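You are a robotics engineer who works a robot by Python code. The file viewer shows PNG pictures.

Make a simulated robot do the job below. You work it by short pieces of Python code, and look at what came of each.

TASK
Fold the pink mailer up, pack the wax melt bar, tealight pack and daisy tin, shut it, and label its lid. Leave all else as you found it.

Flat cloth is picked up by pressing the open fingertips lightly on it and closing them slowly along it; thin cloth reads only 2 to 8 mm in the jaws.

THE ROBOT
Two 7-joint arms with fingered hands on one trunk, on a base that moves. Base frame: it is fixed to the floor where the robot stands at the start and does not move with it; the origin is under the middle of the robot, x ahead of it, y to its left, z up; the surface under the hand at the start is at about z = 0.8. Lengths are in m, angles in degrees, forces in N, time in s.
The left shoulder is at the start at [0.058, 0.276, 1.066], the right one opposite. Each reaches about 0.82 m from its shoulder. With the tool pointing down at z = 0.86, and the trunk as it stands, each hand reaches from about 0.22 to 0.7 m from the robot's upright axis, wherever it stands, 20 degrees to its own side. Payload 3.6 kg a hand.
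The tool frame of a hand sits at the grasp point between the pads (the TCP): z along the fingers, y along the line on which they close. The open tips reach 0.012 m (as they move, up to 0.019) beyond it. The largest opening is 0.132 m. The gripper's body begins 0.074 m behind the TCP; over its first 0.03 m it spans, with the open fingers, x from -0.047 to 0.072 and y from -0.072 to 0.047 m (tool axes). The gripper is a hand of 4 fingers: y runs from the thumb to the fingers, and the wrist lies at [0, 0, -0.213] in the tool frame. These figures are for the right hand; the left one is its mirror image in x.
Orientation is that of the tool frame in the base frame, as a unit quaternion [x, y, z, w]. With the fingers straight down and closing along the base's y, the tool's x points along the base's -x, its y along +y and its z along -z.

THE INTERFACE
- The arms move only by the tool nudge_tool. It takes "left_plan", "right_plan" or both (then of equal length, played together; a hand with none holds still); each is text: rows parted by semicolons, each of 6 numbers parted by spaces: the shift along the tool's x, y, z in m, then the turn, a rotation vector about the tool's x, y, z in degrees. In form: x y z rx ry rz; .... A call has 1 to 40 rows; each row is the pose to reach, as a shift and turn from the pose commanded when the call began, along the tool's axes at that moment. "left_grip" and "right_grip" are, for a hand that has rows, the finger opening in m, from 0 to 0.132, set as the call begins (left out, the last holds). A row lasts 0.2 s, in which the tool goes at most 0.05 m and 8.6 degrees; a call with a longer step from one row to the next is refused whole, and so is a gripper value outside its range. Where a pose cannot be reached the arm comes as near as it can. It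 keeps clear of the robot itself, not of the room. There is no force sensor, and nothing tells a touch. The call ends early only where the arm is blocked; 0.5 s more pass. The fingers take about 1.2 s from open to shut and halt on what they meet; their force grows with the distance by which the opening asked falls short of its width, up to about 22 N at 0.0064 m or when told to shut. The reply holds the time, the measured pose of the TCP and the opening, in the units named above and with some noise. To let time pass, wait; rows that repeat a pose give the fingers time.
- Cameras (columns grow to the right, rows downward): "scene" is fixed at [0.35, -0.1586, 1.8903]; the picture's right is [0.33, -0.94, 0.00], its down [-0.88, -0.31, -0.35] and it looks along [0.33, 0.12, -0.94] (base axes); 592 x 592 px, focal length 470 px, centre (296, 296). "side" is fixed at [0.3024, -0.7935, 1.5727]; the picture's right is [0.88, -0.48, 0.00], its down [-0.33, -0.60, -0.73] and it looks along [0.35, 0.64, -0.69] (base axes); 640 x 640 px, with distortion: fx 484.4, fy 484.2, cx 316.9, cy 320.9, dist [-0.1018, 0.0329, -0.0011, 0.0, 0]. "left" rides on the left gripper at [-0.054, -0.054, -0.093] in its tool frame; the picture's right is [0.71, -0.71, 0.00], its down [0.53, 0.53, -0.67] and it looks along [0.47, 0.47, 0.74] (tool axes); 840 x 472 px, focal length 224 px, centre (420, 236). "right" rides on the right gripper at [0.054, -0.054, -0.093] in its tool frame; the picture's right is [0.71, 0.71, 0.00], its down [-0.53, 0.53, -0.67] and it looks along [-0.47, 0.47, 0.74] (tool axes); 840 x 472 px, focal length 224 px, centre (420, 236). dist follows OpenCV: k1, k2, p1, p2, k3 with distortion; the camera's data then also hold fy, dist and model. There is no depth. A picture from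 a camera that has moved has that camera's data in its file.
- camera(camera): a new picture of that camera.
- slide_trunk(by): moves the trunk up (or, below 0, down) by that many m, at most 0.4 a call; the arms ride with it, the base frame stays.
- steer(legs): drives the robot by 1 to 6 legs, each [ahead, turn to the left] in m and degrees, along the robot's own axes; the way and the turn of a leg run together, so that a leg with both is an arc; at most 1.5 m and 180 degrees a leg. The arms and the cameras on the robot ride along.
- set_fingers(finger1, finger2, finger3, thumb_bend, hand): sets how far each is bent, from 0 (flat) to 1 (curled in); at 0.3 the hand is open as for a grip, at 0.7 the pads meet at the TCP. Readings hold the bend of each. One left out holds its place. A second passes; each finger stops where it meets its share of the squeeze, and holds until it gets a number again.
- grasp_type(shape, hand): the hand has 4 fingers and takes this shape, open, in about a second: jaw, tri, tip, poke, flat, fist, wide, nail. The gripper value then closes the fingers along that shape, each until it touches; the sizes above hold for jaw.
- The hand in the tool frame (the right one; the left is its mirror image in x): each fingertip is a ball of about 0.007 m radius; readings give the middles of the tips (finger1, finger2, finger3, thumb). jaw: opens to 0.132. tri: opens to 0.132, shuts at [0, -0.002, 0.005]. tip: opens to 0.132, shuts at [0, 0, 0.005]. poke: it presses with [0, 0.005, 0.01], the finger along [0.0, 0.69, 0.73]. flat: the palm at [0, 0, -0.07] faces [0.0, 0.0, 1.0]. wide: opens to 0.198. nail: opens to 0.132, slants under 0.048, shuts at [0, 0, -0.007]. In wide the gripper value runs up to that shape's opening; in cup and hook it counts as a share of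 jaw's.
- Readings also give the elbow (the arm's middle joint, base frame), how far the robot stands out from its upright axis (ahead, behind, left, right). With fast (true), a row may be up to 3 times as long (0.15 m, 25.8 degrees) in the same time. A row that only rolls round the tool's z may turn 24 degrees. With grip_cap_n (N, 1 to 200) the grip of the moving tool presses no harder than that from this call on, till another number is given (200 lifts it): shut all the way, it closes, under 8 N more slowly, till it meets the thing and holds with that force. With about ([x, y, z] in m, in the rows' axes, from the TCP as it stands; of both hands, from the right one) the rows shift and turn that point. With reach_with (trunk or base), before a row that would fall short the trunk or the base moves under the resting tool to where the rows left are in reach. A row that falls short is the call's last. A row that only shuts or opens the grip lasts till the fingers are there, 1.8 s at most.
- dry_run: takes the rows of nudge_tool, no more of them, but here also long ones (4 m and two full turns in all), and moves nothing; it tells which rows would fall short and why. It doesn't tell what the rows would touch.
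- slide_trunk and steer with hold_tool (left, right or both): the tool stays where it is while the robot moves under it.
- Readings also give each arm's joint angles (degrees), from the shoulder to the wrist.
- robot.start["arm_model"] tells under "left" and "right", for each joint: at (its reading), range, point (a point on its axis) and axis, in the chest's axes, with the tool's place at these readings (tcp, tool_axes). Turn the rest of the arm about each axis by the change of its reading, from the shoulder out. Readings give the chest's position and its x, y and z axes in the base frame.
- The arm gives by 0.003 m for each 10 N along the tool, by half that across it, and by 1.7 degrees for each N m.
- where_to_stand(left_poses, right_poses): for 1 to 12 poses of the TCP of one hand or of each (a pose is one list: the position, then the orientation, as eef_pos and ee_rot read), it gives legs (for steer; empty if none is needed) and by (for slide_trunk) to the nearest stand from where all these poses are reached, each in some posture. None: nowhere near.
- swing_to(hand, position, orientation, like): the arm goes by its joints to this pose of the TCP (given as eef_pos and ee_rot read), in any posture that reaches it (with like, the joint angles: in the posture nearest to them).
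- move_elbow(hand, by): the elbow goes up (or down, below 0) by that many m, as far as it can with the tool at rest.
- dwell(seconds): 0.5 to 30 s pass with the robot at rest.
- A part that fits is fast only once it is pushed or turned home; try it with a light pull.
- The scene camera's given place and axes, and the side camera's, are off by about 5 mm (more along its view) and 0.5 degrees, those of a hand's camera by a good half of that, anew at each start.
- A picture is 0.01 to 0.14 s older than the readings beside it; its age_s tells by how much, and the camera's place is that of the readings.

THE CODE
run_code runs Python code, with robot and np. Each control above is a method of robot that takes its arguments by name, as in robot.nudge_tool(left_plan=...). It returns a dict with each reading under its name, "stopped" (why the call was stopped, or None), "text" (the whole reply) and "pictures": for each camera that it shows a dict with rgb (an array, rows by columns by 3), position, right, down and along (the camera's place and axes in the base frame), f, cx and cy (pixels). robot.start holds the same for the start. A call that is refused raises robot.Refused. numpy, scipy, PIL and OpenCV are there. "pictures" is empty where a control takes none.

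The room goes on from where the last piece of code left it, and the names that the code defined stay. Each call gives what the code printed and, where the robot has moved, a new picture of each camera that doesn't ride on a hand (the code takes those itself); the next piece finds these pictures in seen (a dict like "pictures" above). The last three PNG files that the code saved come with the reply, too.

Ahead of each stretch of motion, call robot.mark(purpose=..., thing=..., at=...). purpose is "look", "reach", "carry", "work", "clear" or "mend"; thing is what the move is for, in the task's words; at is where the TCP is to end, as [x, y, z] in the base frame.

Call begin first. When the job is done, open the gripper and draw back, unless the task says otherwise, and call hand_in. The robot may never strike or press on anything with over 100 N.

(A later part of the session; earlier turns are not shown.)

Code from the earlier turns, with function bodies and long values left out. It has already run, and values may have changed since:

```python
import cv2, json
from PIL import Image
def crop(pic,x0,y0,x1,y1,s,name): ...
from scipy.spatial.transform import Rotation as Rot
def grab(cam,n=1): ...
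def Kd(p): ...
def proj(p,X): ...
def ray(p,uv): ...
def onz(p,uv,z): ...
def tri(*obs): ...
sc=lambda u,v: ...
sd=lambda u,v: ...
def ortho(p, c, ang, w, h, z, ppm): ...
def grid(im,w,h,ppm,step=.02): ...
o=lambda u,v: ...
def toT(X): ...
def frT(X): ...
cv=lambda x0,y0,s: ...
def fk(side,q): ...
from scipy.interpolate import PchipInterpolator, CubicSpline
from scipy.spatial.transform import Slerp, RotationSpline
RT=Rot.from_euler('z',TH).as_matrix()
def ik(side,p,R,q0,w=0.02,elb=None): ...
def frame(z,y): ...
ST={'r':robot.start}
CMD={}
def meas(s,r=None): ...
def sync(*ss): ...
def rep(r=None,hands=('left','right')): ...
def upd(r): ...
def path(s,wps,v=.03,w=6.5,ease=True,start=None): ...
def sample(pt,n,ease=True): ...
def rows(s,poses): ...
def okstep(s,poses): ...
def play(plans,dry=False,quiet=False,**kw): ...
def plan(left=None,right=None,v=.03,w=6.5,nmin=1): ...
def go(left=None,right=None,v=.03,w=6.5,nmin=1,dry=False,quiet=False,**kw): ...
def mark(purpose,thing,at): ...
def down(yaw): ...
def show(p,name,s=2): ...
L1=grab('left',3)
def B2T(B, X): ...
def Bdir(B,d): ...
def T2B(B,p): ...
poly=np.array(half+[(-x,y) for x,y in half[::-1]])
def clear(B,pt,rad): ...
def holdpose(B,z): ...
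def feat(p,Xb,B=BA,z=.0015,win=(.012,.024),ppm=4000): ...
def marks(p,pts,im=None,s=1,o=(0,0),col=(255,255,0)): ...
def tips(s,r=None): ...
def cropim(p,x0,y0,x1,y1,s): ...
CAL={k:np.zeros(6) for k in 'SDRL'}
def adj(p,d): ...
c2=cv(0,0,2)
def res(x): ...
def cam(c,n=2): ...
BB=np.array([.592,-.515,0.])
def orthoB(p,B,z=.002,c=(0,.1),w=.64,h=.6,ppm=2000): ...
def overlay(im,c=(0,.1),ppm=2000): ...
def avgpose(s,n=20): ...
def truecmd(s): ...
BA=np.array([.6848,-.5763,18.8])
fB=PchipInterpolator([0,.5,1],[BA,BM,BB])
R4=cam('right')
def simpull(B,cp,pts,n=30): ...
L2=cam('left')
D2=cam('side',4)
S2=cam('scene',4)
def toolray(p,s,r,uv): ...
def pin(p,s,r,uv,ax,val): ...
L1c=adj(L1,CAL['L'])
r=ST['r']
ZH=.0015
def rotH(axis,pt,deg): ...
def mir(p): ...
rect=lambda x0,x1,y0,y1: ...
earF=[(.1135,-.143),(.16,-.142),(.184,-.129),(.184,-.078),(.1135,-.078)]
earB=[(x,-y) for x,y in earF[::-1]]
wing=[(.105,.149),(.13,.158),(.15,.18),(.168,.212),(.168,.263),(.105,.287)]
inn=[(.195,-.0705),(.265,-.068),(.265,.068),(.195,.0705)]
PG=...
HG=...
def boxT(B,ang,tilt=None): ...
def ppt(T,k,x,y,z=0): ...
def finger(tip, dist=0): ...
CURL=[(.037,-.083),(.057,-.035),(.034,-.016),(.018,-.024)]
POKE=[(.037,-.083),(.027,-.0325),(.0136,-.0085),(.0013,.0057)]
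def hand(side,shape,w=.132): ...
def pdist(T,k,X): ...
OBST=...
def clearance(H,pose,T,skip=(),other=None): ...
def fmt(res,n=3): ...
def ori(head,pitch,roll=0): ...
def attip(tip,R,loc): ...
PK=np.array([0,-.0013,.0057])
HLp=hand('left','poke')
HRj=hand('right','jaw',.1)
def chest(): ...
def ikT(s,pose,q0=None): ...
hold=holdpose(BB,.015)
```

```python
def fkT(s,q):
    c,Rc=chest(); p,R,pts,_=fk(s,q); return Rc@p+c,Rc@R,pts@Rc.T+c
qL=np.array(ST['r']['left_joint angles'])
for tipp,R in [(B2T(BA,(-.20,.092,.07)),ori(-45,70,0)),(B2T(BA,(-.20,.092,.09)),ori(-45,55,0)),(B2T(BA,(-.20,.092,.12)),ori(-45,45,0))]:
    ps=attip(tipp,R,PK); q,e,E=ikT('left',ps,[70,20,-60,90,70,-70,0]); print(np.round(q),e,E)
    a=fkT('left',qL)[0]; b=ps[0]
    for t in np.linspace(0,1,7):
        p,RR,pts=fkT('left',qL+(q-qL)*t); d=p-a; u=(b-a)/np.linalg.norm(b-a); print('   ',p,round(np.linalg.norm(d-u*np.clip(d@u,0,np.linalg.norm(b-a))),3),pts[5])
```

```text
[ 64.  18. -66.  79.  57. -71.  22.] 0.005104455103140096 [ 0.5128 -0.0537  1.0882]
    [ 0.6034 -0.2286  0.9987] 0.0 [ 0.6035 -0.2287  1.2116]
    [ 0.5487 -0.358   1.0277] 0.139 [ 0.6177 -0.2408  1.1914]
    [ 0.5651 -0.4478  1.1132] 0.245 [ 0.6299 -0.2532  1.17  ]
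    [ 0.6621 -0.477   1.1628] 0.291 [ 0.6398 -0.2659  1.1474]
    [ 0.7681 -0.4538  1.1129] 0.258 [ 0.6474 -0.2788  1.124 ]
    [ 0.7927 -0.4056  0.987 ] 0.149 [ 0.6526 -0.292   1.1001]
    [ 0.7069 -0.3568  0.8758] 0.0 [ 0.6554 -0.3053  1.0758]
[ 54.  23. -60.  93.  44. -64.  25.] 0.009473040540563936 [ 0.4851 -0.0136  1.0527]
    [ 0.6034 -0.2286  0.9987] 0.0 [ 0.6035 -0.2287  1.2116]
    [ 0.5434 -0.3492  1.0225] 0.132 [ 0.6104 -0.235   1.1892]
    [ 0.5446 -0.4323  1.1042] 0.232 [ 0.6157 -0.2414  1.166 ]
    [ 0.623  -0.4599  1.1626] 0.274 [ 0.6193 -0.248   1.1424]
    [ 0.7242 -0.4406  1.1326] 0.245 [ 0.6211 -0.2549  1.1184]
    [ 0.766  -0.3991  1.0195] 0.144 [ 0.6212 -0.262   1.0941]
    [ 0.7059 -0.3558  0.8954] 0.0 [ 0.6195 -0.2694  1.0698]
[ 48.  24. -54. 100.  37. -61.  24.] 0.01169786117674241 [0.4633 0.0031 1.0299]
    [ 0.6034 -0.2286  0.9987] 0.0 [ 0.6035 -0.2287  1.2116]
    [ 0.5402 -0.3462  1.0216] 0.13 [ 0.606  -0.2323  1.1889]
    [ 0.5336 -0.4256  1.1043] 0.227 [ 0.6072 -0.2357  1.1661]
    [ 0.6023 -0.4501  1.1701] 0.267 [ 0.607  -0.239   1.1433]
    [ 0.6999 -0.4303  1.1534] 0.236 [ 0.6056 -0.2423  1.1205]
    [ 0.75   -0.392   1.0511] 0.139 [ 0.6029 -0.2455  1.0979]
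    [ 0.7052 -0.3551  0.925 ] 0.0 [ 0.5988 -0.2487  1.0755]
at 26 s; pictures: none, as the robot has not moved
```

```python
TH_=np.array([0,-.0735,.005]); HRo=hand('right','jaw',.132)
T0=boxT(BA,{})
RR=ori(176,83,0); RL=ori(-75,75,0)
pr=attip(B2T(BA,(.199,.093,.022)),RR,TH_); plh=attip(B2T(BA,(-.235,.088,.09)),RL,PK)
print(fmt(clearance(HRo,attip(B2T(BA,(.199,.093,.007)),RR,TH_),T0),5)); print(fmt(clearance(HLp,attip(B2T(BA,(-.235,.088,.007)),RL,PK),T0),5))
p0,R0_=CMD['right']
wr=[(p0+[.007,-.002,.022],R0_),(pr[0]+[-.02,.012,.012],RR),pr]
go(right=wr,dry=True)
mark('reach','pink mailer',pr[0])
go(right=wr,v=.025,right_grip=.132)
q,e,E=ikT('left',plh,[64,18,-66,79,57,-71,0]); print(q,e)
def swing(s,pose,like=None):
    kw={} if like is None else {'like':[float(round(x,1)) for x in like]}
    r=upd(robot.swing_to(hand=s,position=[float(x) for x in RT@pose[0]],orientation=[float(x) for x in Rot.from_matrix(RT@pose[1]).as_quat()],**kw)); CMD[s]=pose; rep(r,(s,)); return r
mark('reach','pink mailer',plh[0])
try: r=swing('left',plh,q)
except robot.Refused as ex_: print('refused',ex_)
```

```text
thtip/table:0 f1tip/iR:6 f3tip/base:6 thtip/eBR:7 f3tip/oR:11
thtip/table:0 f3m/tin:2 thtip/iL:11 f2m/sL:31 f2m/oL:32
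dry: every row is in reach
right fingertips at the last pose, as now bent (base frame): [[0.892, -0.634, 0.83], [0.828, -0.584, 0.837], [0.879, -0.521, 0.83], [0.941, -0.571, 0.823]]
TEXT ["right joints allow a turn about the tool's z of: [330.0, -10.0]"]
right p [ 0.7642 -0.7327  0.8347] err mm [-0.6 -3.1 -1.2] rot err [ 0.1 -0.   0.1] w 0.1313 q [57.0, 48.7, -61.7, 56.3, 81.1, -82.4, -155.9] elbow [ 0.518 -0.803  1.123]
[ 65.0123  22.0075 -62.4322  79.9231  69.909  -77.5196 -13.9753] 0.003978471674988893
left p [ 0.6932 -0.3254  0.8943] err mm [ 0.9 -0.1 -1.5] rot err [-0.1  0.1 -0.1] w 0.0 q [64.6, 21.8, -61.8, 79.5, 69.6, -77.8, -14.6] elbow [ 0.517 -0.033  1.1  ]
at 33 s; pictures: scene, side
```

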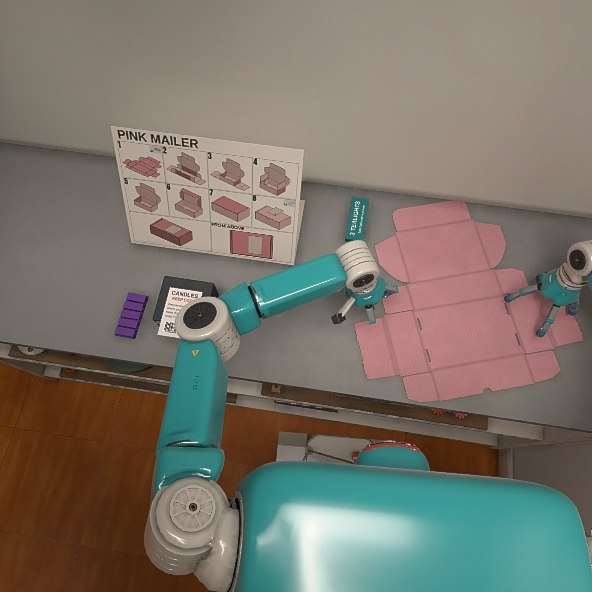

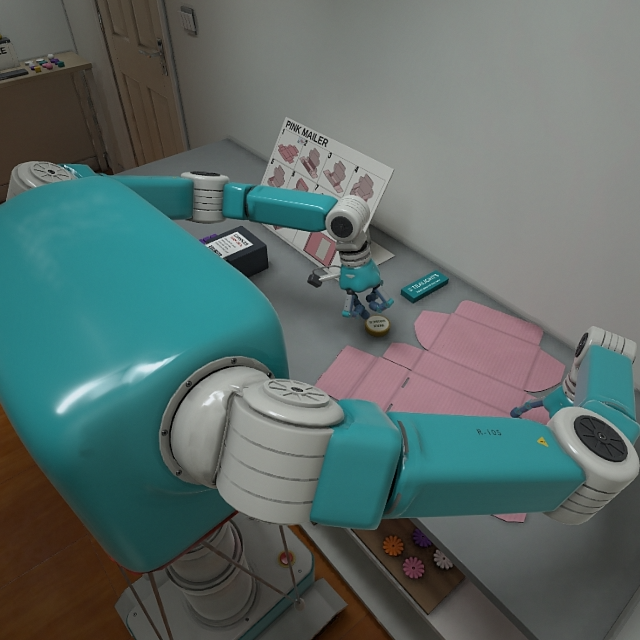

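```python
def drawbox(p,T,im=None,s=2,keys=None,col=(255,255,0),z=.0015):
    if im is None: im=cv2.resize(p['rgb'],None,fx=s,fy=s,interpolation=cv2.INTER_CUBIC)
    K,d,R,c=Kd(p)
    for k in keys or PG:
        Q=np.array([ppt(T,k,x,y,z) for x,y in PG[k]+PG[k][:1]])@RT.T
        for a,b in zip(Q[:-1],Q[1:]):
            X=np.linspace(a,b,12); ok=((X-c)@R[2])>.02; uv=(proj(p,X)+.5)*s-.5
            for i in range(0,11):
                if ok[i] and ok[i+1] and np.abs(uv[i:i+2]).max()<6000: cv2.line(im,tuple(int(round(x)) for x in uv[i]),tuple(int(round(x)) for x in uv[i+1]),col,1,cv2.LINE_AA)
    return im
def save(im,n): Image.fromarray(im).save(n)
R5=cam('right'); L5=cam('left'); save(drawbox(R5,T0),'a.png'); save(drawbox(L5,T0),'b.png')
```

```text
at 33 s; pictures: a.png, b.png
```

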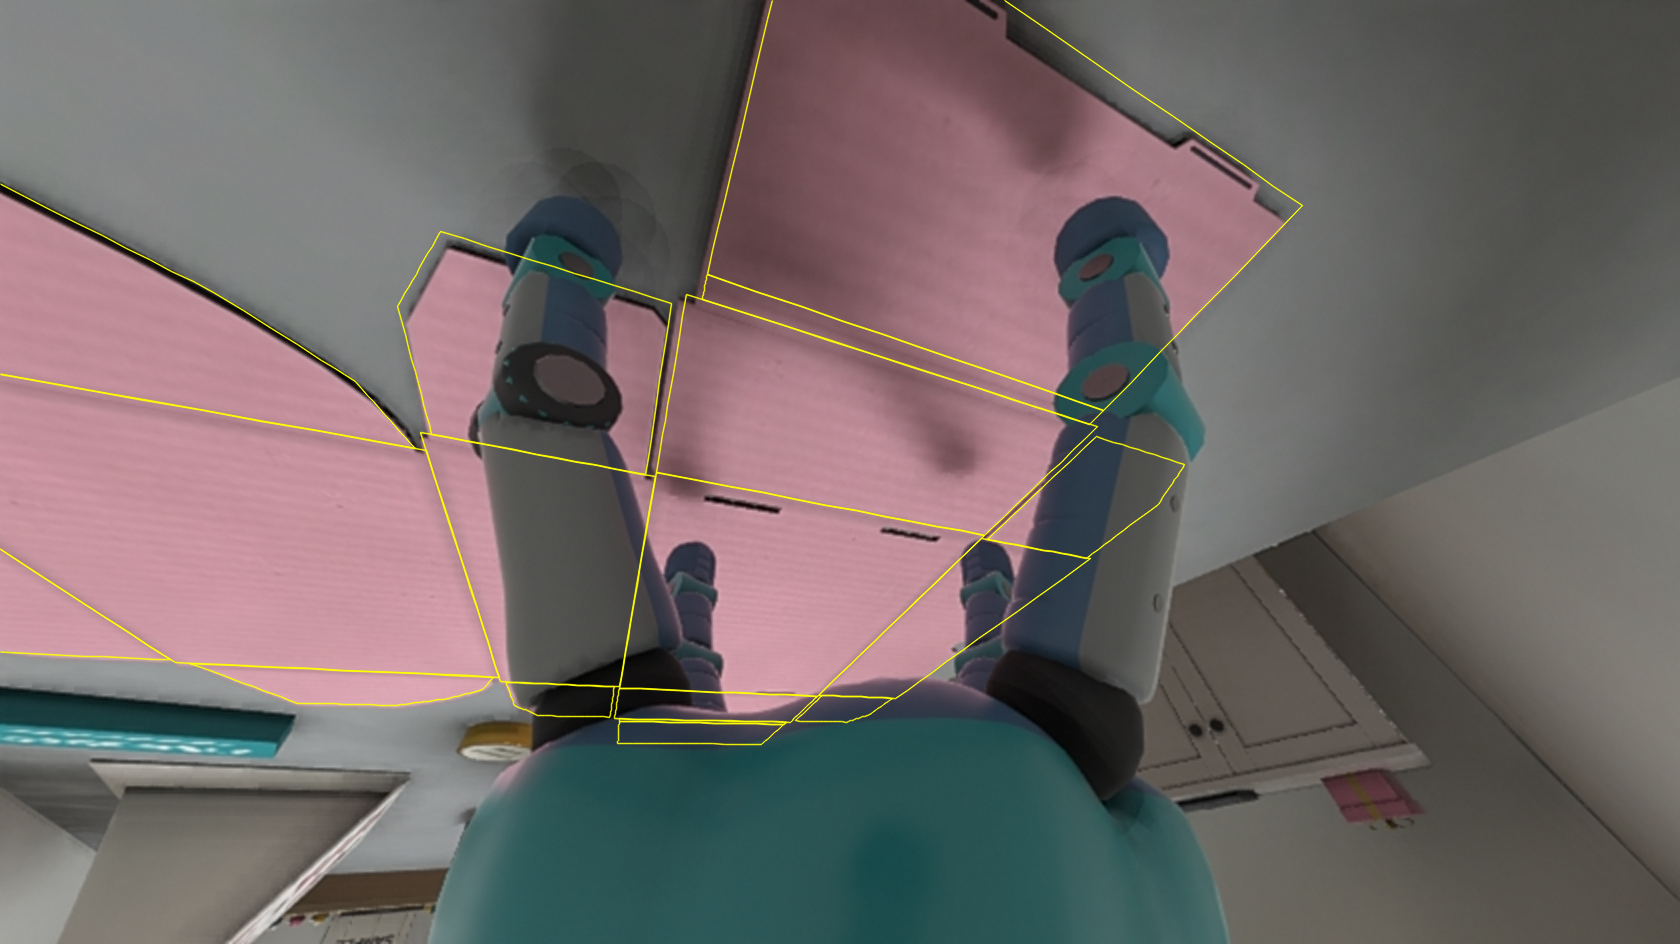

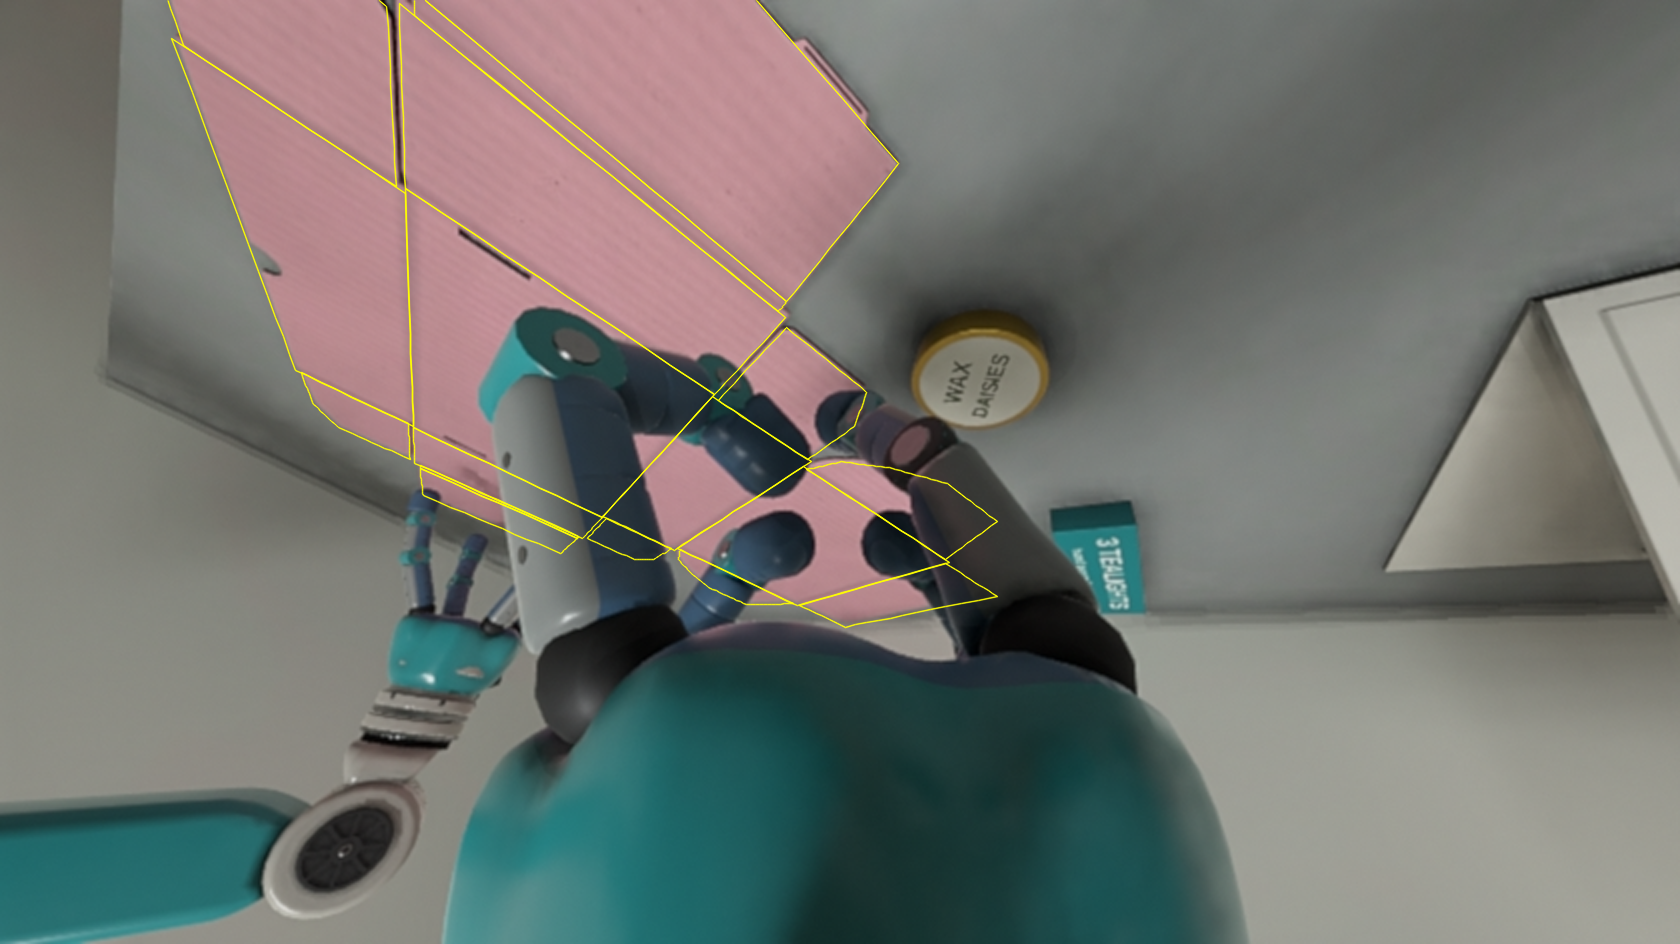

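```python
pr=attip(B2T(BA,(.196,.090,.0055)),RR,TH_); pl_=attip(B2T(BA,(-.245,.083,.0055)),RL,PK)
mark('reach','pink mailer',pl_[0])
go(left=[(pl_[0]+[-.002,0,.02],RL),pl_],right=[pr],v=.016)
print(T2B(BA,tips('left')[3]),T2B(BA,tips('right')[3]),ST['r']['left_fingertips'],ST['r']['right_fingertips'])
R5=cam('right'); L5=cam('left'); save(drawbox(R5,T0),'a.png'); save(drawbox(L5,T0),'b.png')
```

```text
TEXT ["left joints allow a turn about the tool's z of: [150.0, -220.0]", "right joints allow a turn about the tool's z of: [330.0, -10.0]"]
left p [ 0.6848 -0.3173  0.8106] err mm [ 0.5  0.1 -0.7] rot err [-0.2 -0.1 -0.2] w 0.0 q [57.7, 19.4, -65.5, 73.5, 64.6, -69.8, -18.9] elbow [ 0.495 -0.037  1.06 ]
right p [ 0.7614 -0.728   0.8196] err mm [ 0.4 -0.2  0.2] rot err [ 0.  -0.2 -0. ] w 0.1313 q [56.3, 47.8, -63.1, 55.7, 81.2, -80.3, -155.6] elbow [ 0.52  -0.802  1.117]
[-0.2419  0.0837  0.0076] [0.196  0.09   0.0062] [[-0.0202, -0.0001, -0.027], [-0.0002, 0.0203, -0.027], [0.0201, -0.0001, -0.0272], [0.0004, 0.0023, 0.0037]] [[0.0725, -0.0006, 0.0051], [0.0001, 0.0722, 0.005], [-0.0723, 0.0004, 0.0051], [-0.0002, -0.073, 0.0048]]
at 35 s; pictures: scene, side, a.png, b.png
```

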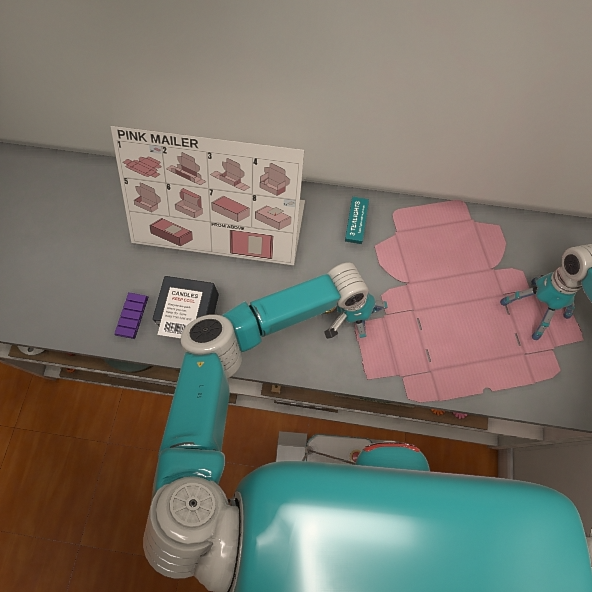

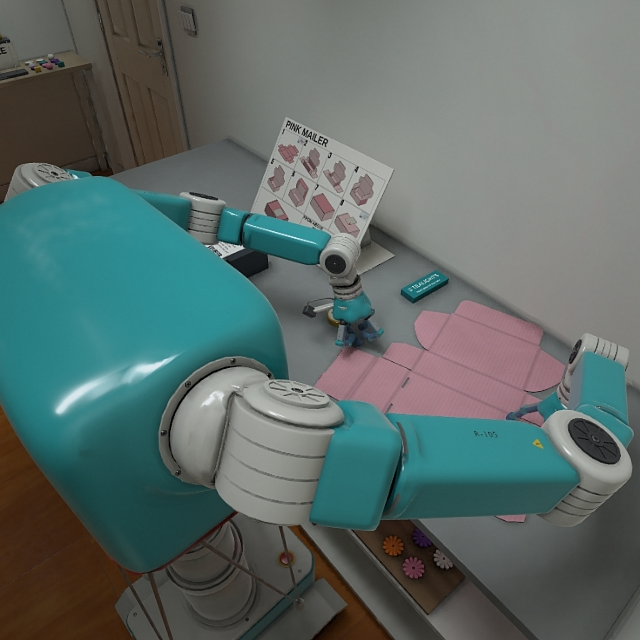

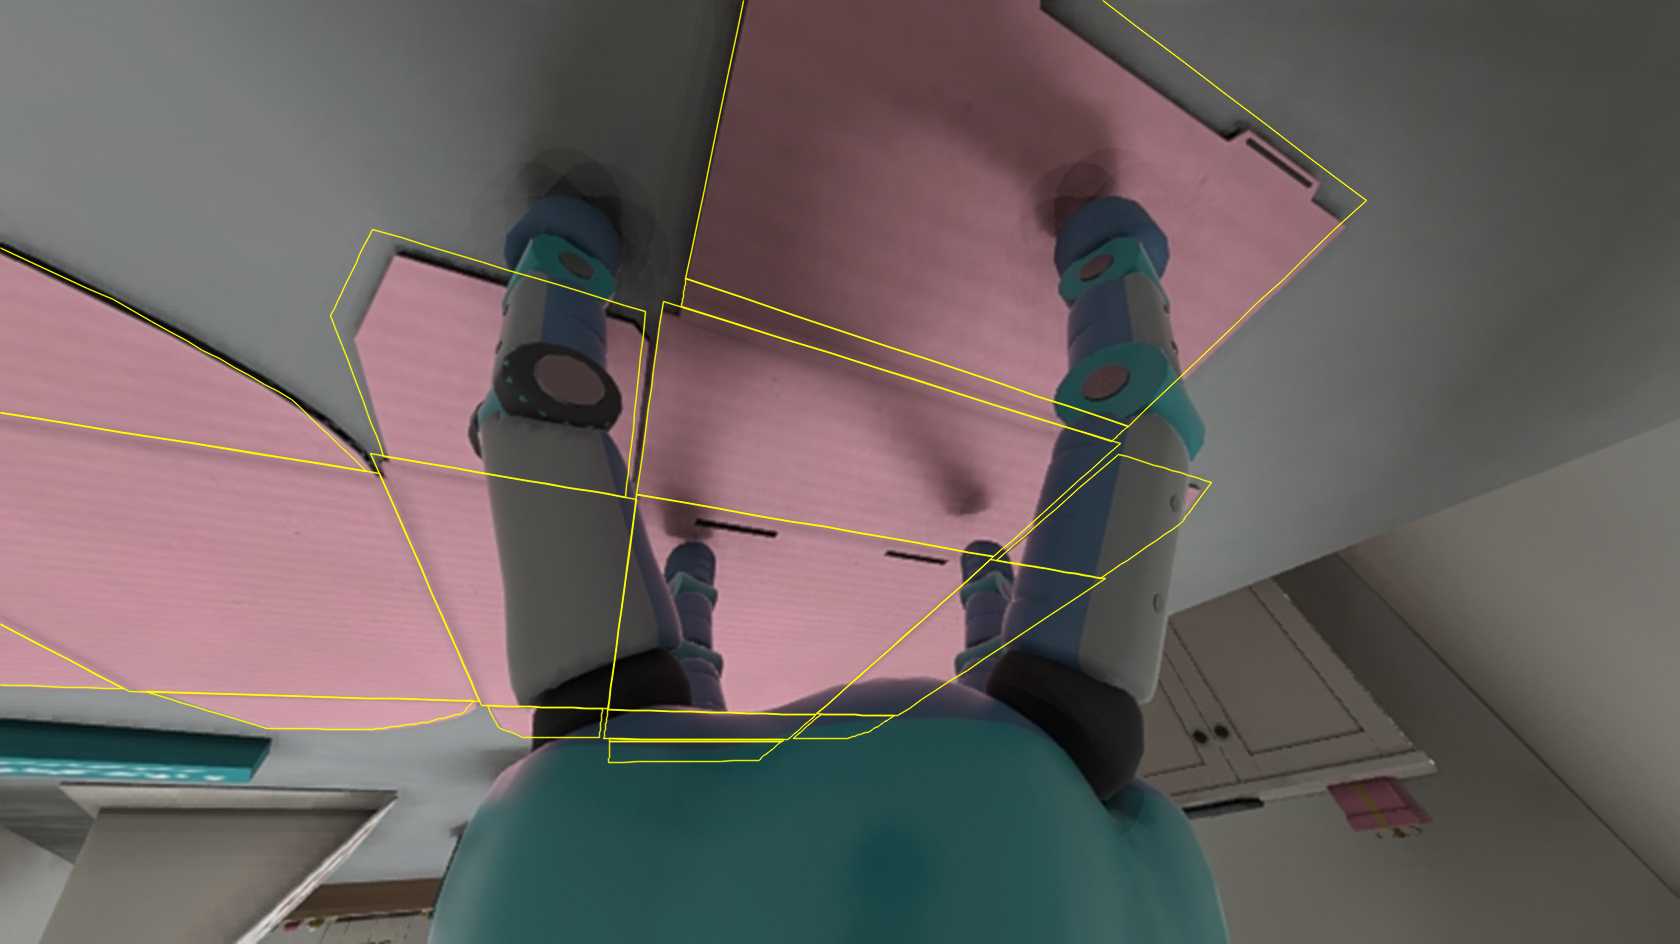

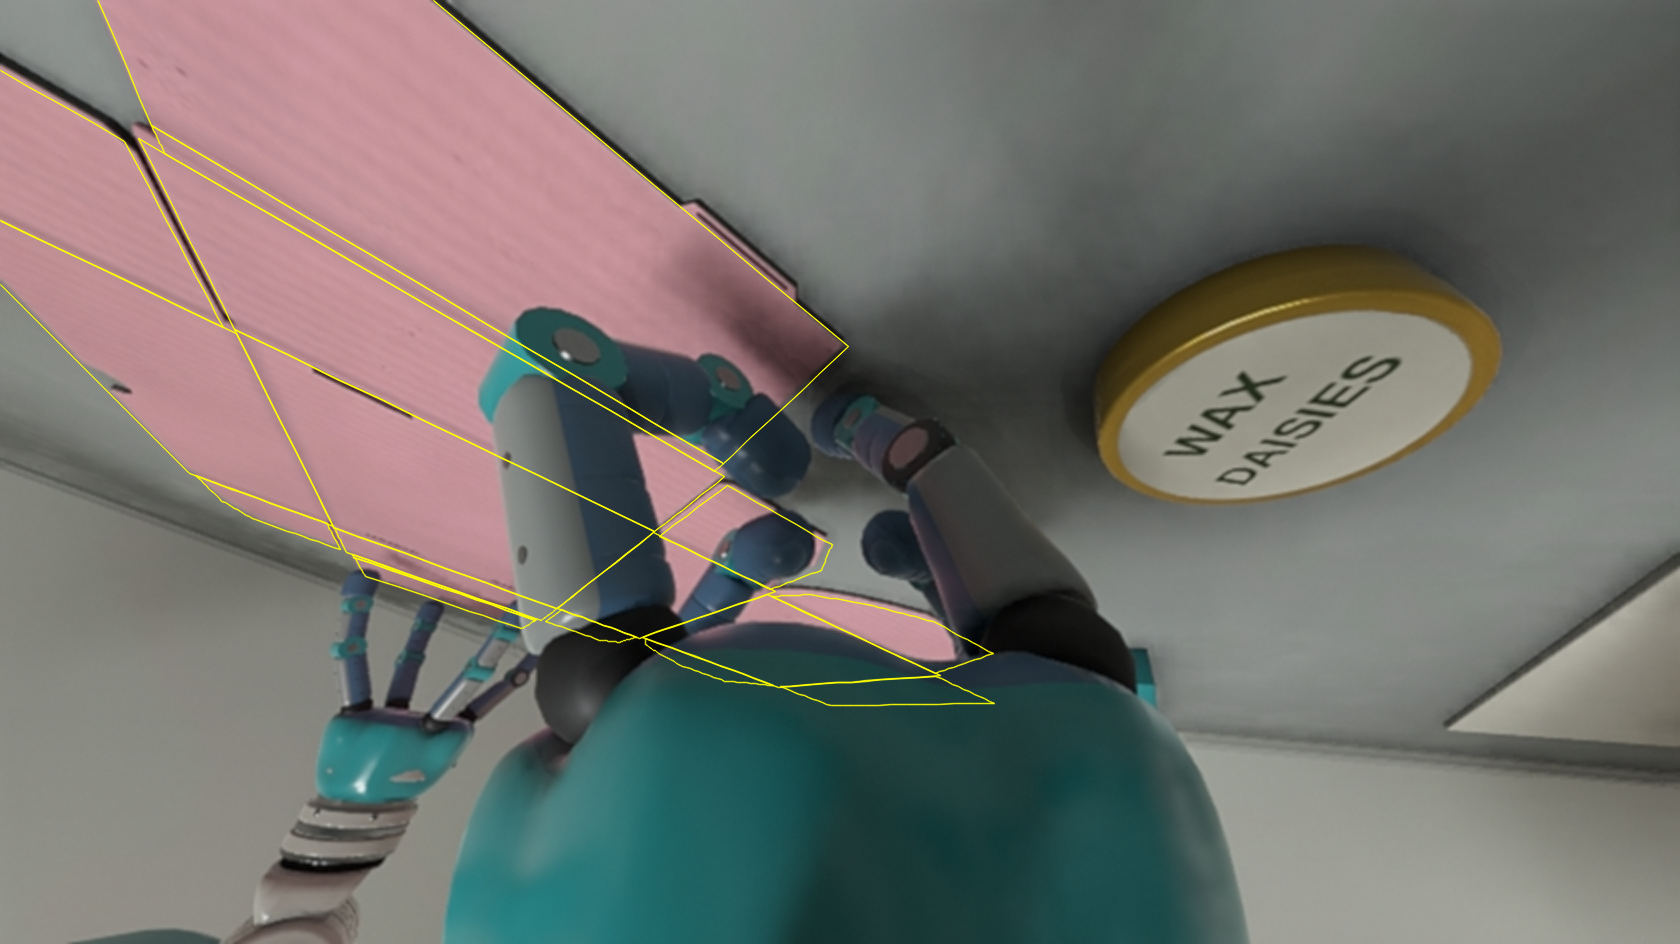

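```python
PK=np.array([0,.0023,.0037]); POKE[:]=[(.037,-.083),(.026,-.033),(.011,-.0095),(-.0023,.0037)]; CURL[:]=[(.037,-.083),(.059,-.036),(.035,-.018),(.020,-.027)]; HLp=hand('left','poke')
wl=[];wr=[]
for t in (0,.25,.5,.75,1):
    B=fB(t); wl.append(attip(B2T(B,(-.243,.0745,.0055)),ori(-75+10*t,75,0),PK)); wr.append(attip(B2T(B,(.188,.0795,.005)),ori(176-31*t,83-3*t,0),TH_))
def lin(wps,t):
    n=len(wps)-1; fp=PchipInterpolator(np.arange(n+1)/n,np.array([w[0] for w in wps])); fr=Slerp(np.arange(n+1)/n,Rot.from_matrix(np.array([w[1] for w in wps])))
    return [(fp(x),fr(x).as_matrix()) for x in t]
def ease(n): u=np.arange(1,n+1)/n; return .5*u+.5*u*u*(3-2*u)
mid=lambda s,w:((CMD[s][0]+w[0])/2,w[1])
pl={'left':[mid('left',wl[0]),wl[0]]+lin(wl,ease(14)),'right':[mid('right',wr[0]),wr[0]]+lin(wr,ease(14))}
play(pl,dry=True)
mark('work','pink mailer',wr[-1][0])
play(pl)
R5=cam('right'); L5=cam('left'); S5=cam('scene'); T0=boxT(BB,{}); save(drawbox(R5,T0),'a.png'); save(drawbox(L5,T0),'b.png'); save(overlay(orthoB(S5,BB,.003)),'c.png')
```

```text
dry: every row is in reach
left fingertips at the last pose, as now bent (base frame): [[0.683, -0.149, 0.835], [0.71, -0.153, 0.84], [0.715, -0.126, 0.835], [0.705, -0.146, 0.805]]
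right fingertips at the last pose, as now bent (base frame): [[0.693, -0.605, 0.817], [0.659, -0.509, 0.83], [0.753, -0.472, 0.817], [0.789, -0.568, 0.804]]
TEXT ["left joints allow a turn about the tool's z of: [170.0, -210.0]", "right joints allow a turn about the tool's z of: [290.0, -70.0]"]
left p [ 0.6657 -0.2723  0.8119] err mm [ 0.6 -3.2  3.4] rot err [-0.7 -0.4 -0.3] w 0.0 q [52.6, 28.0, -64.0, 86.3, 60.2, -70.6, -6.4] elbow [0.474 0.012 1.053]
right p [ 0.6145 -0.6619  0.8233] err mm [1.6 0.1 0.6] rot err [-0.2 -0.2  0.2] w 0.1319 q [42.4, 63.2, -60.9, 102.6, 79.1, -76.5, -96.5] elbow [ 0.447 -0.88   1.115]
at 38 s; pictures: scene, side, a.png, b.png, c.png
```

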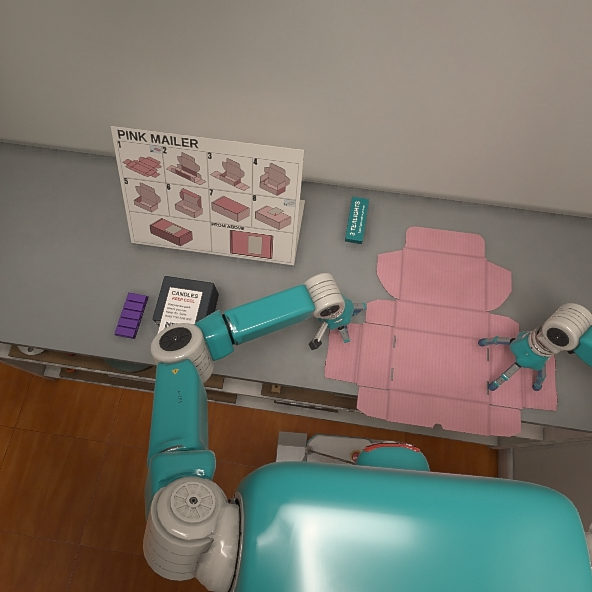

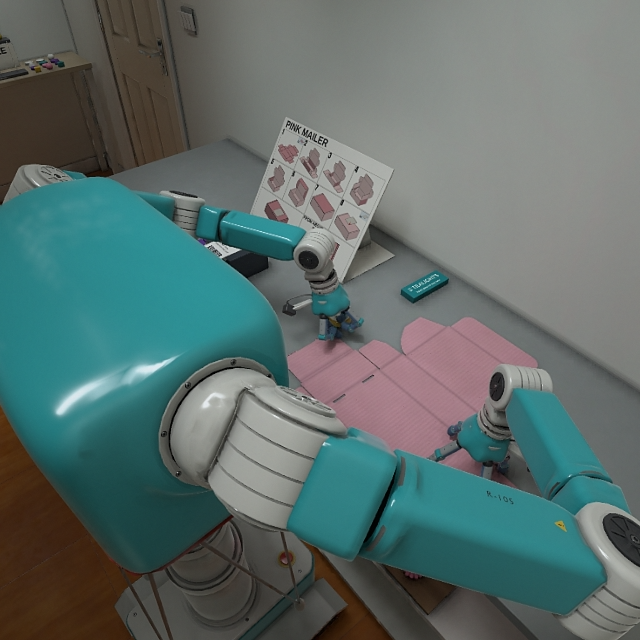

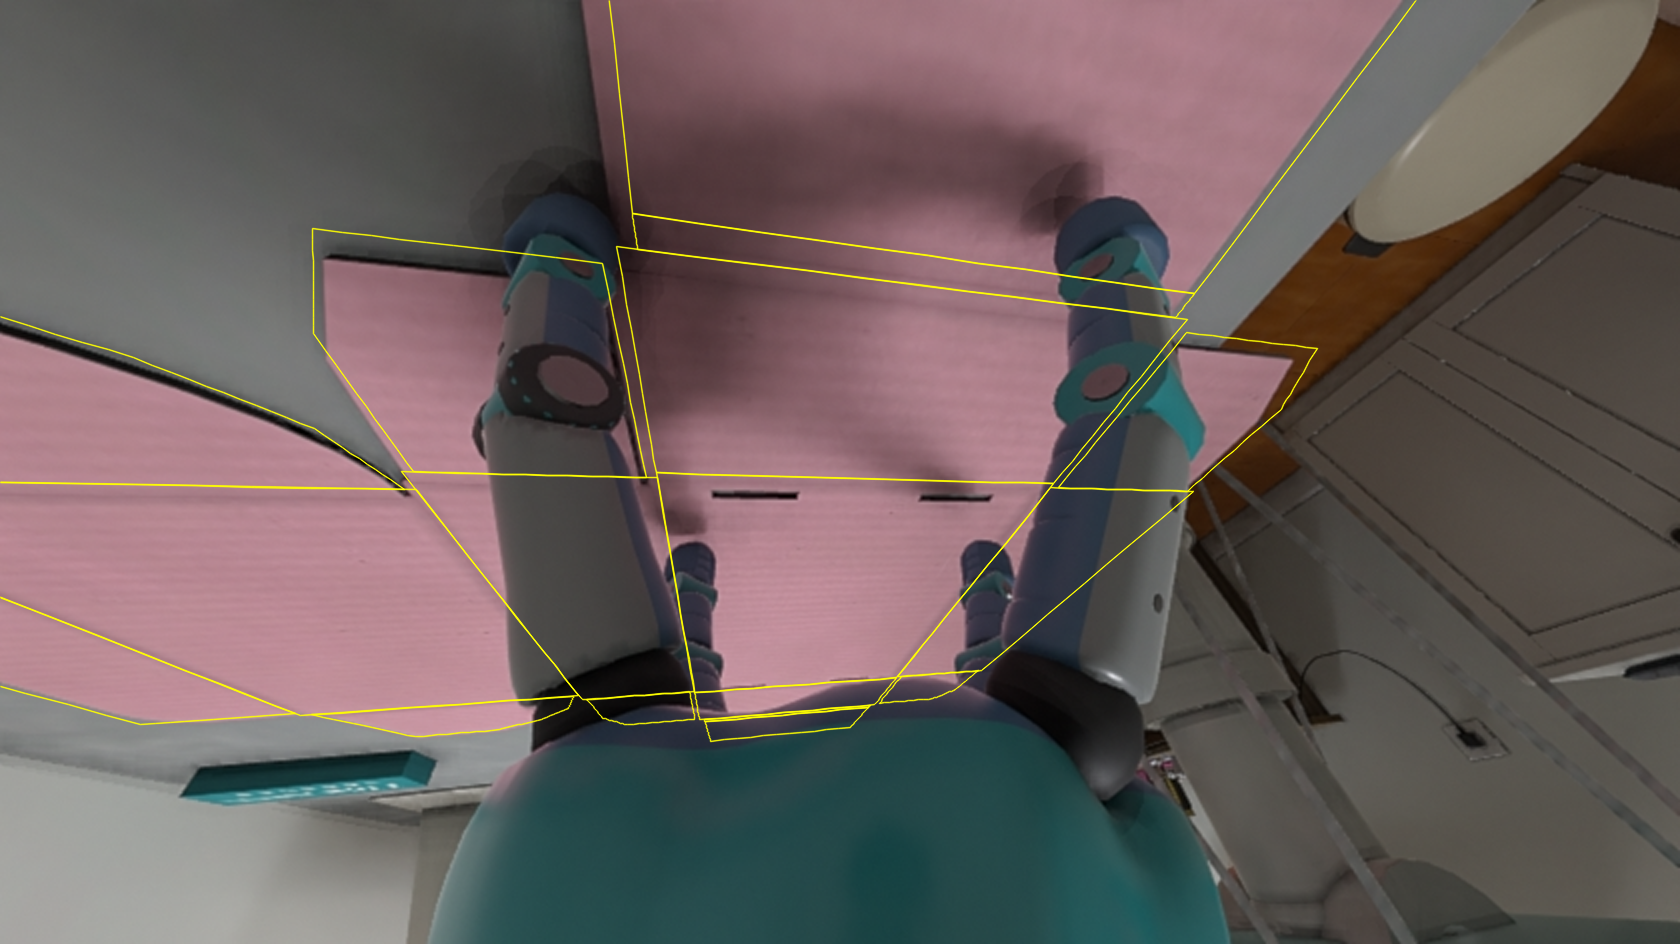

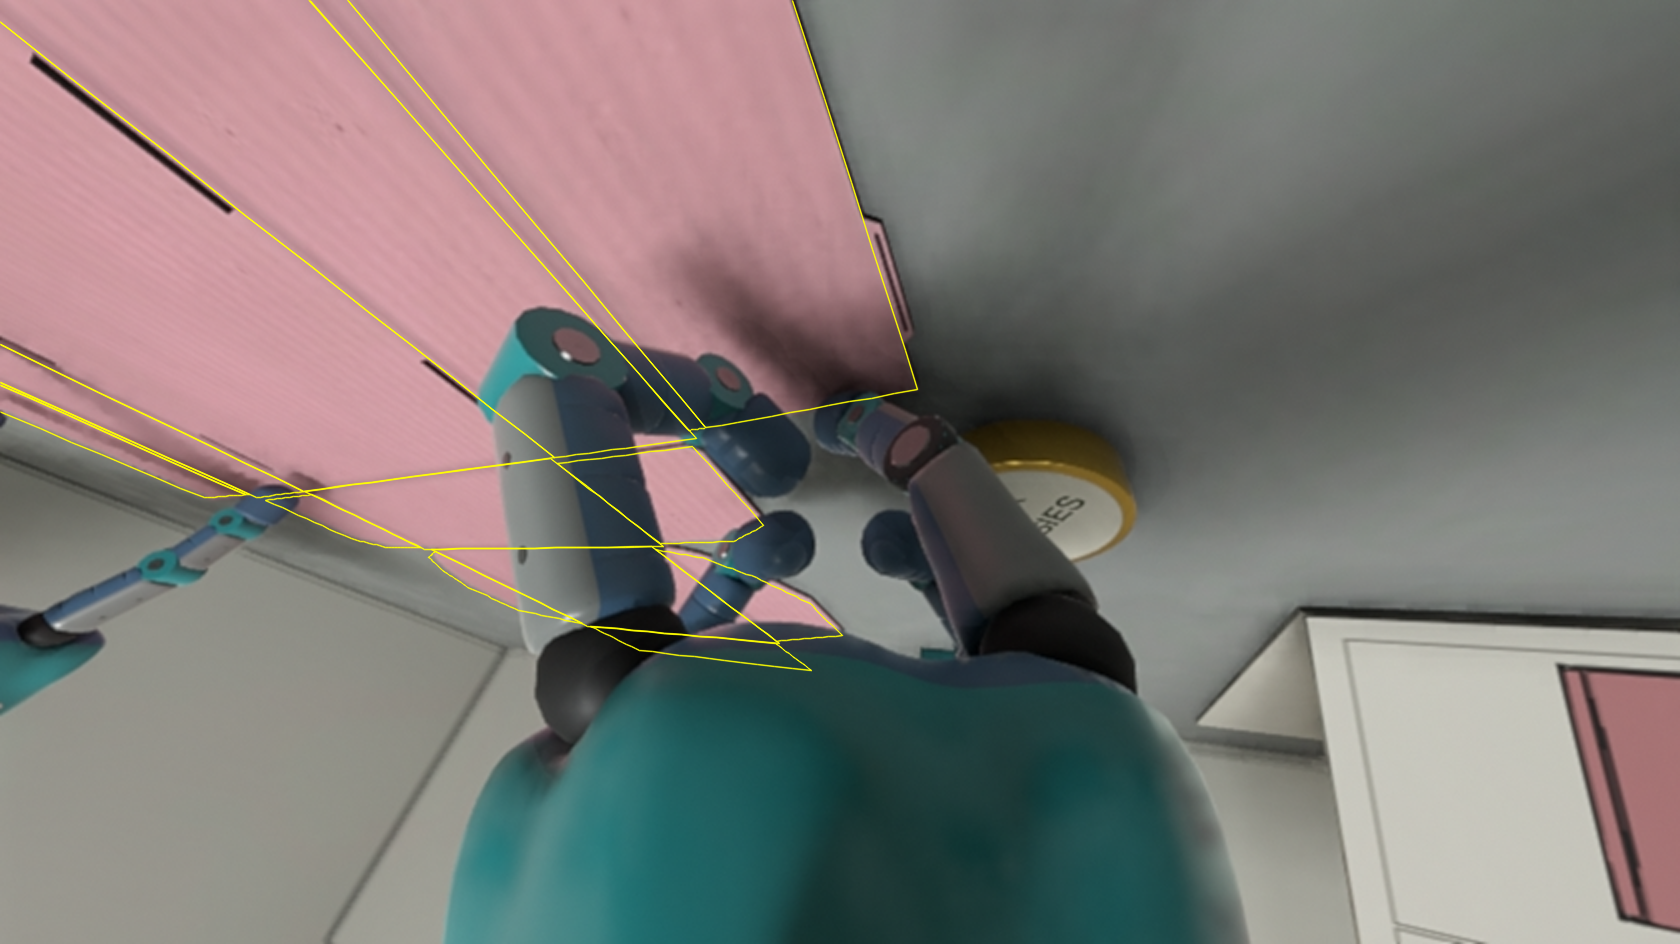

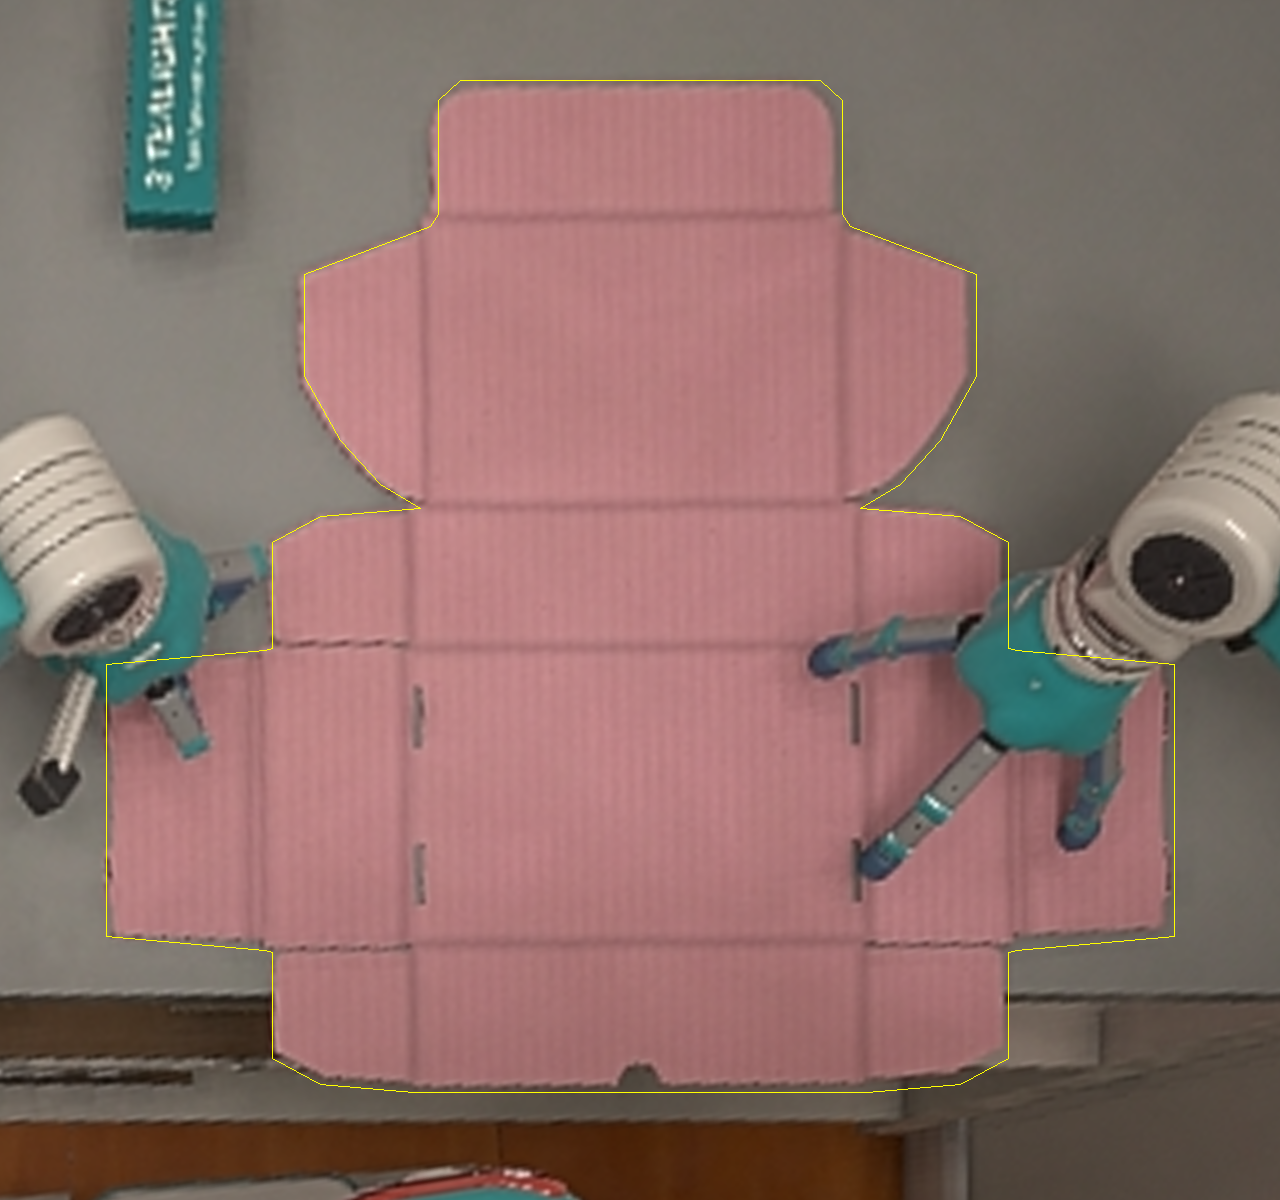

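```python
k_=.991
PG={k:[(x*k_,y*k_) for x,y in v] for k,v in PG.items()}; HG={k:(a,b,(c[0]*k_,c[1]*k_)) for k,(a,b,c) in HG.items()}; poly=poly*k_
YF=.0746*k_; XS=.116*k_
B=np.array([.5947,-.5135,.3]); T0=boxT(B,{})
hold=(B2T(B,(.045,.010,.012)),down(135+B[2]))
RF=ori(-42,52,12)
def frontpose(th,x=-.065,rad=.058,gap=.0085): return attip(ppt(boxT(B,{'f':th}),'f',x,-YF-rad,-gap),RF,PK)
wl=[attip(B2T(B,(-.235,.068,.04)),ori(-62,72,0),PK),attip(B2T(B,(-.14,-.135,.045)),ori(-47,57,8),PK),attip(B2T(B,(-.088,-.162,.005)),RF,PK),attip(B2T(B,(-.08,-.158,-.014)),RF,PK)]
p0,R0_=CMD['right']
wr=[(p0+[.002,0,.018],R0_),(hold[0]+[.002,-.02,.022],down(137)),(hold[0]+[0,0,.008],hold[1]),hold]
pl=plan(left=wl,right=wr,v=.024)
for i in range(0,len(pl['left']),2): print(i,fmt(clearance(HLp,pl['left'][i],T0,other=(HRo,pl['right'][i]))),'|',fmt(clearance(HRo,pl['right'][i],T0),2))
for th in(0,30,60,90,110,120):
    T=boxT(B,{'f':th}); print(th,fmt(clearance(HLp,frontpose(th),T,skip=[('thtip','f'),('thd','f')],other=(HRo,hold)),4),'|',fmt(clearance(HRo,hold,T,skip=[('','base')]),2))
play(pl,dry=True)
n=len(pl['left']); 
r=robot.dry_run(left_plan=rows('left',pl['left']+[frontpose(t) for t in range(0,121,15)])); print(r['text'])
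```

```text
0 thtip/iL:16 thtip/table:18 f3m/tin:40 | thtip/oR:4 thtip/sR:5
2 thtip/iL:31 thtip/table:34 thtip/sL:45 | thtip/oR:14 thtip/eBR:15
4 thtip/iL:33 thtip/table:36 thtip/sL:38 | thtip/oR:16 thtip/eBR:16
6 thtip/sL:34 thtip/iL:34 thtip/oL:34 | thtip/oR:18 thtip/eBR:18
8 thtip/eFL:35 thtip/table:38 thtip/oL:44 | thtip/oR:19 thtip/eBR:20
10 thtip/eFL:34 thtip/f:38 thtip/table:53 | f1tip/oR:19 f2tip/base:19
12 thtip/f:13 thtip/eFL:20 f3m/table:49 | f1tip/base:9 f1tip/table:12
14 f3m/eFL:-5 f3m/f:-5 f3m/table:31 | f1tip/base:-3 f1tip/table:0
0 thm/f:-5 f3m/eFL:9 f3m/table:13 f3m/base:32 | f1tip/table:0 thtip/b:5
30 thm/f:3 f3m/eFL:14 thtip/table:30 f3m/base:47 | f1tip/table:0 thtip/b:5
60 f3d/f:1 f3m/eFL:13 thtip/table:42 thtip/base:50 | f1tip/table:0 thtip/b:5
90 f3d/f:1 f3m/eFL:11 thtip/base:50 thtip/table:52 | f1tip/table:0 thtip/b:5
110 f3m/f:2 f3m/eFL:12 thtip/base:49 thtip/table:52 | f1tip/table:0 thtip/b:5
120 f3m/f:4 f3m/eFL:13 thtip/base:46 thtip/table:49 | f1p/f:-2 f1tip/table:0
dry: every row is in reach
left fingertips at the last pose, as now bent (base frame): [[0.478, -0.351, 0.806], [0.502, -0.348, 0.821], [0.504, -0.321, 0.811], [0.508, -0.347, 0.784]]
right fingertips at the last pose, as now bent (base frame): [[0.656, -0.499, 0.806], [0.638, -0.398, 0.806], [0.738, -0.378, 0.807], [0.758, -0.48, 0.806]]
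every row is in reach
left fingertips at the last pose, as now bent (base frame): [[0.584, -0.346, 0.876], [0.608, -0.343, 0.891], [0.61, -0.316, 0.881], [0.614, -0.341, 0.854]]
at 38 s; pictures: scene, side
```

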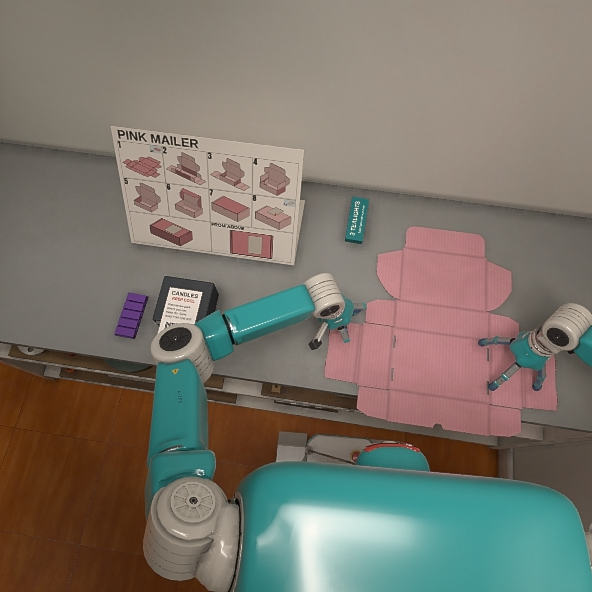

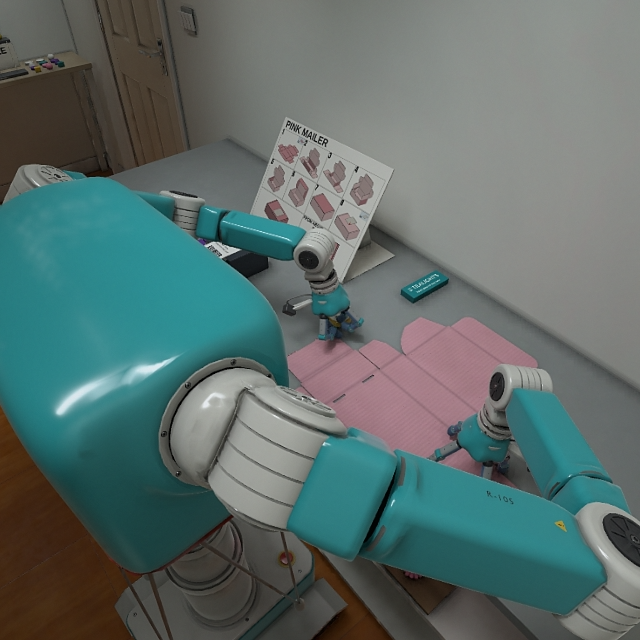

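```python
RF=ori(-40,48,20)
wl=[attip(B2T(B,(-.235,.068,.04)),ori(-62,72,0),PK),attip(B2T(B,(-.14,-.135,.045)),ori(-46,55,12),PK),attip(B2T(B,(-.088,-.160,.008)),RF,PK),attip(B2T(B,(-.076,-.154,-.009)),RF,PK)]
pl=plan(left=wl,right=wr,v=.024)
for i in range(len(pl['left'])-4,len(pl['left'])): print(i,fmt(clearance(HLp,pl['left'][i],T0,other=(HRo,pl['right'][i]))))
for th in(0,10,30,60,90,110):
    T=boxT(B,{'f':th}); print(th,fmt(clearance(HLp,frontpose(th),T,skip=[('thtip','f'),('thd','f')],other=(HRo,hold)),4))
r=play(pl,dry=True)
assert 'every row' in r['text']
mark('reach','front wall of the mailer',wl[-1][0])
play(pl)
print(T2B(B,tips('left')[3]),ST['r']['left_fingertips'][3])
R5=cam('right'); L5=cam('left'); save(drawbox(R5,T0),'a.png'); save(drawbox(L5,T0),'b.png')
```

```text
11 thtip/f:23 thtip/eFL:24 thtip/table:54
12 thtip/f:12 thtip/eFL:19 f3m/table:50
13 thtip/f:6 f3m/eFL:16 f3m/table:43
14 f3m/f:3 f3m/eFL:4 f3m/table:32
0 thm/f:-4 thp/eFL:12 f3m/table:14 f3m/base:34
10 thm/f:-1 thm/eFL:13 f3m/table:23 f3m/base:39
30 thm/f:3 thm/eFL:16 thtip/table:30 f3m/base:49
60 f3d/f:2 f3m/eFL:15 thtip/table:42 thtip/base:50
90 f3d/f:3 f3m/eFL:13 thtip/base:50 thtip/table:52
110 f3m/f:5 f3m/eFL:15 thtip/base:49 thtip/table:52
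dry: every row is in reach
left fingertips at the last pose, as now bent (base frame): [[0.48, -0.353, 0.808], [0.503, -0.352, 0.825], [0.508, -0.325, 0.817], [0.513, -0.35, 0.789]]
right fingertips at the last pose, as now bent (base frame): [[0.656, -0.499, 0.806], [0.638, -0.398, 0.806], [0.738, -0.378, 0.807], [0.758, -0.48, 0.806]]
TEXT ["left joints allow a turn about the tool's z of: [140.0, -130.0]", "right joints allow a turn about the tool's z of: [270.0, -110.0]"]
left p [ 0.4382 -0.4349  0.7909] err mm [ 0.5  0.1 -1.4] rot err [ 0.1  0.1 -0.3] w 0.0 q [27.2, 11.0, -89.0, 112.6, -9.7, -76.6, 39.1] elbow [ 0.357 -0.055  0.933]
right p [ 0.6059 -0.5588  0.814 ] err mm [ 1.  -0.3  2. ] rot err [ 0.  -0.1  0.4] w 0.1319 q [46.3, 48.2, -66.1, 108.5, 60.6, -82.8, -64.8] elbow [ 0.487 -0.819  1.078]
[-0.0778 -0.1534 -0.013 ] [0.0004, -0.0005, 0.005]
at 43 s; pictures: scene, side, a.png, b.png
```

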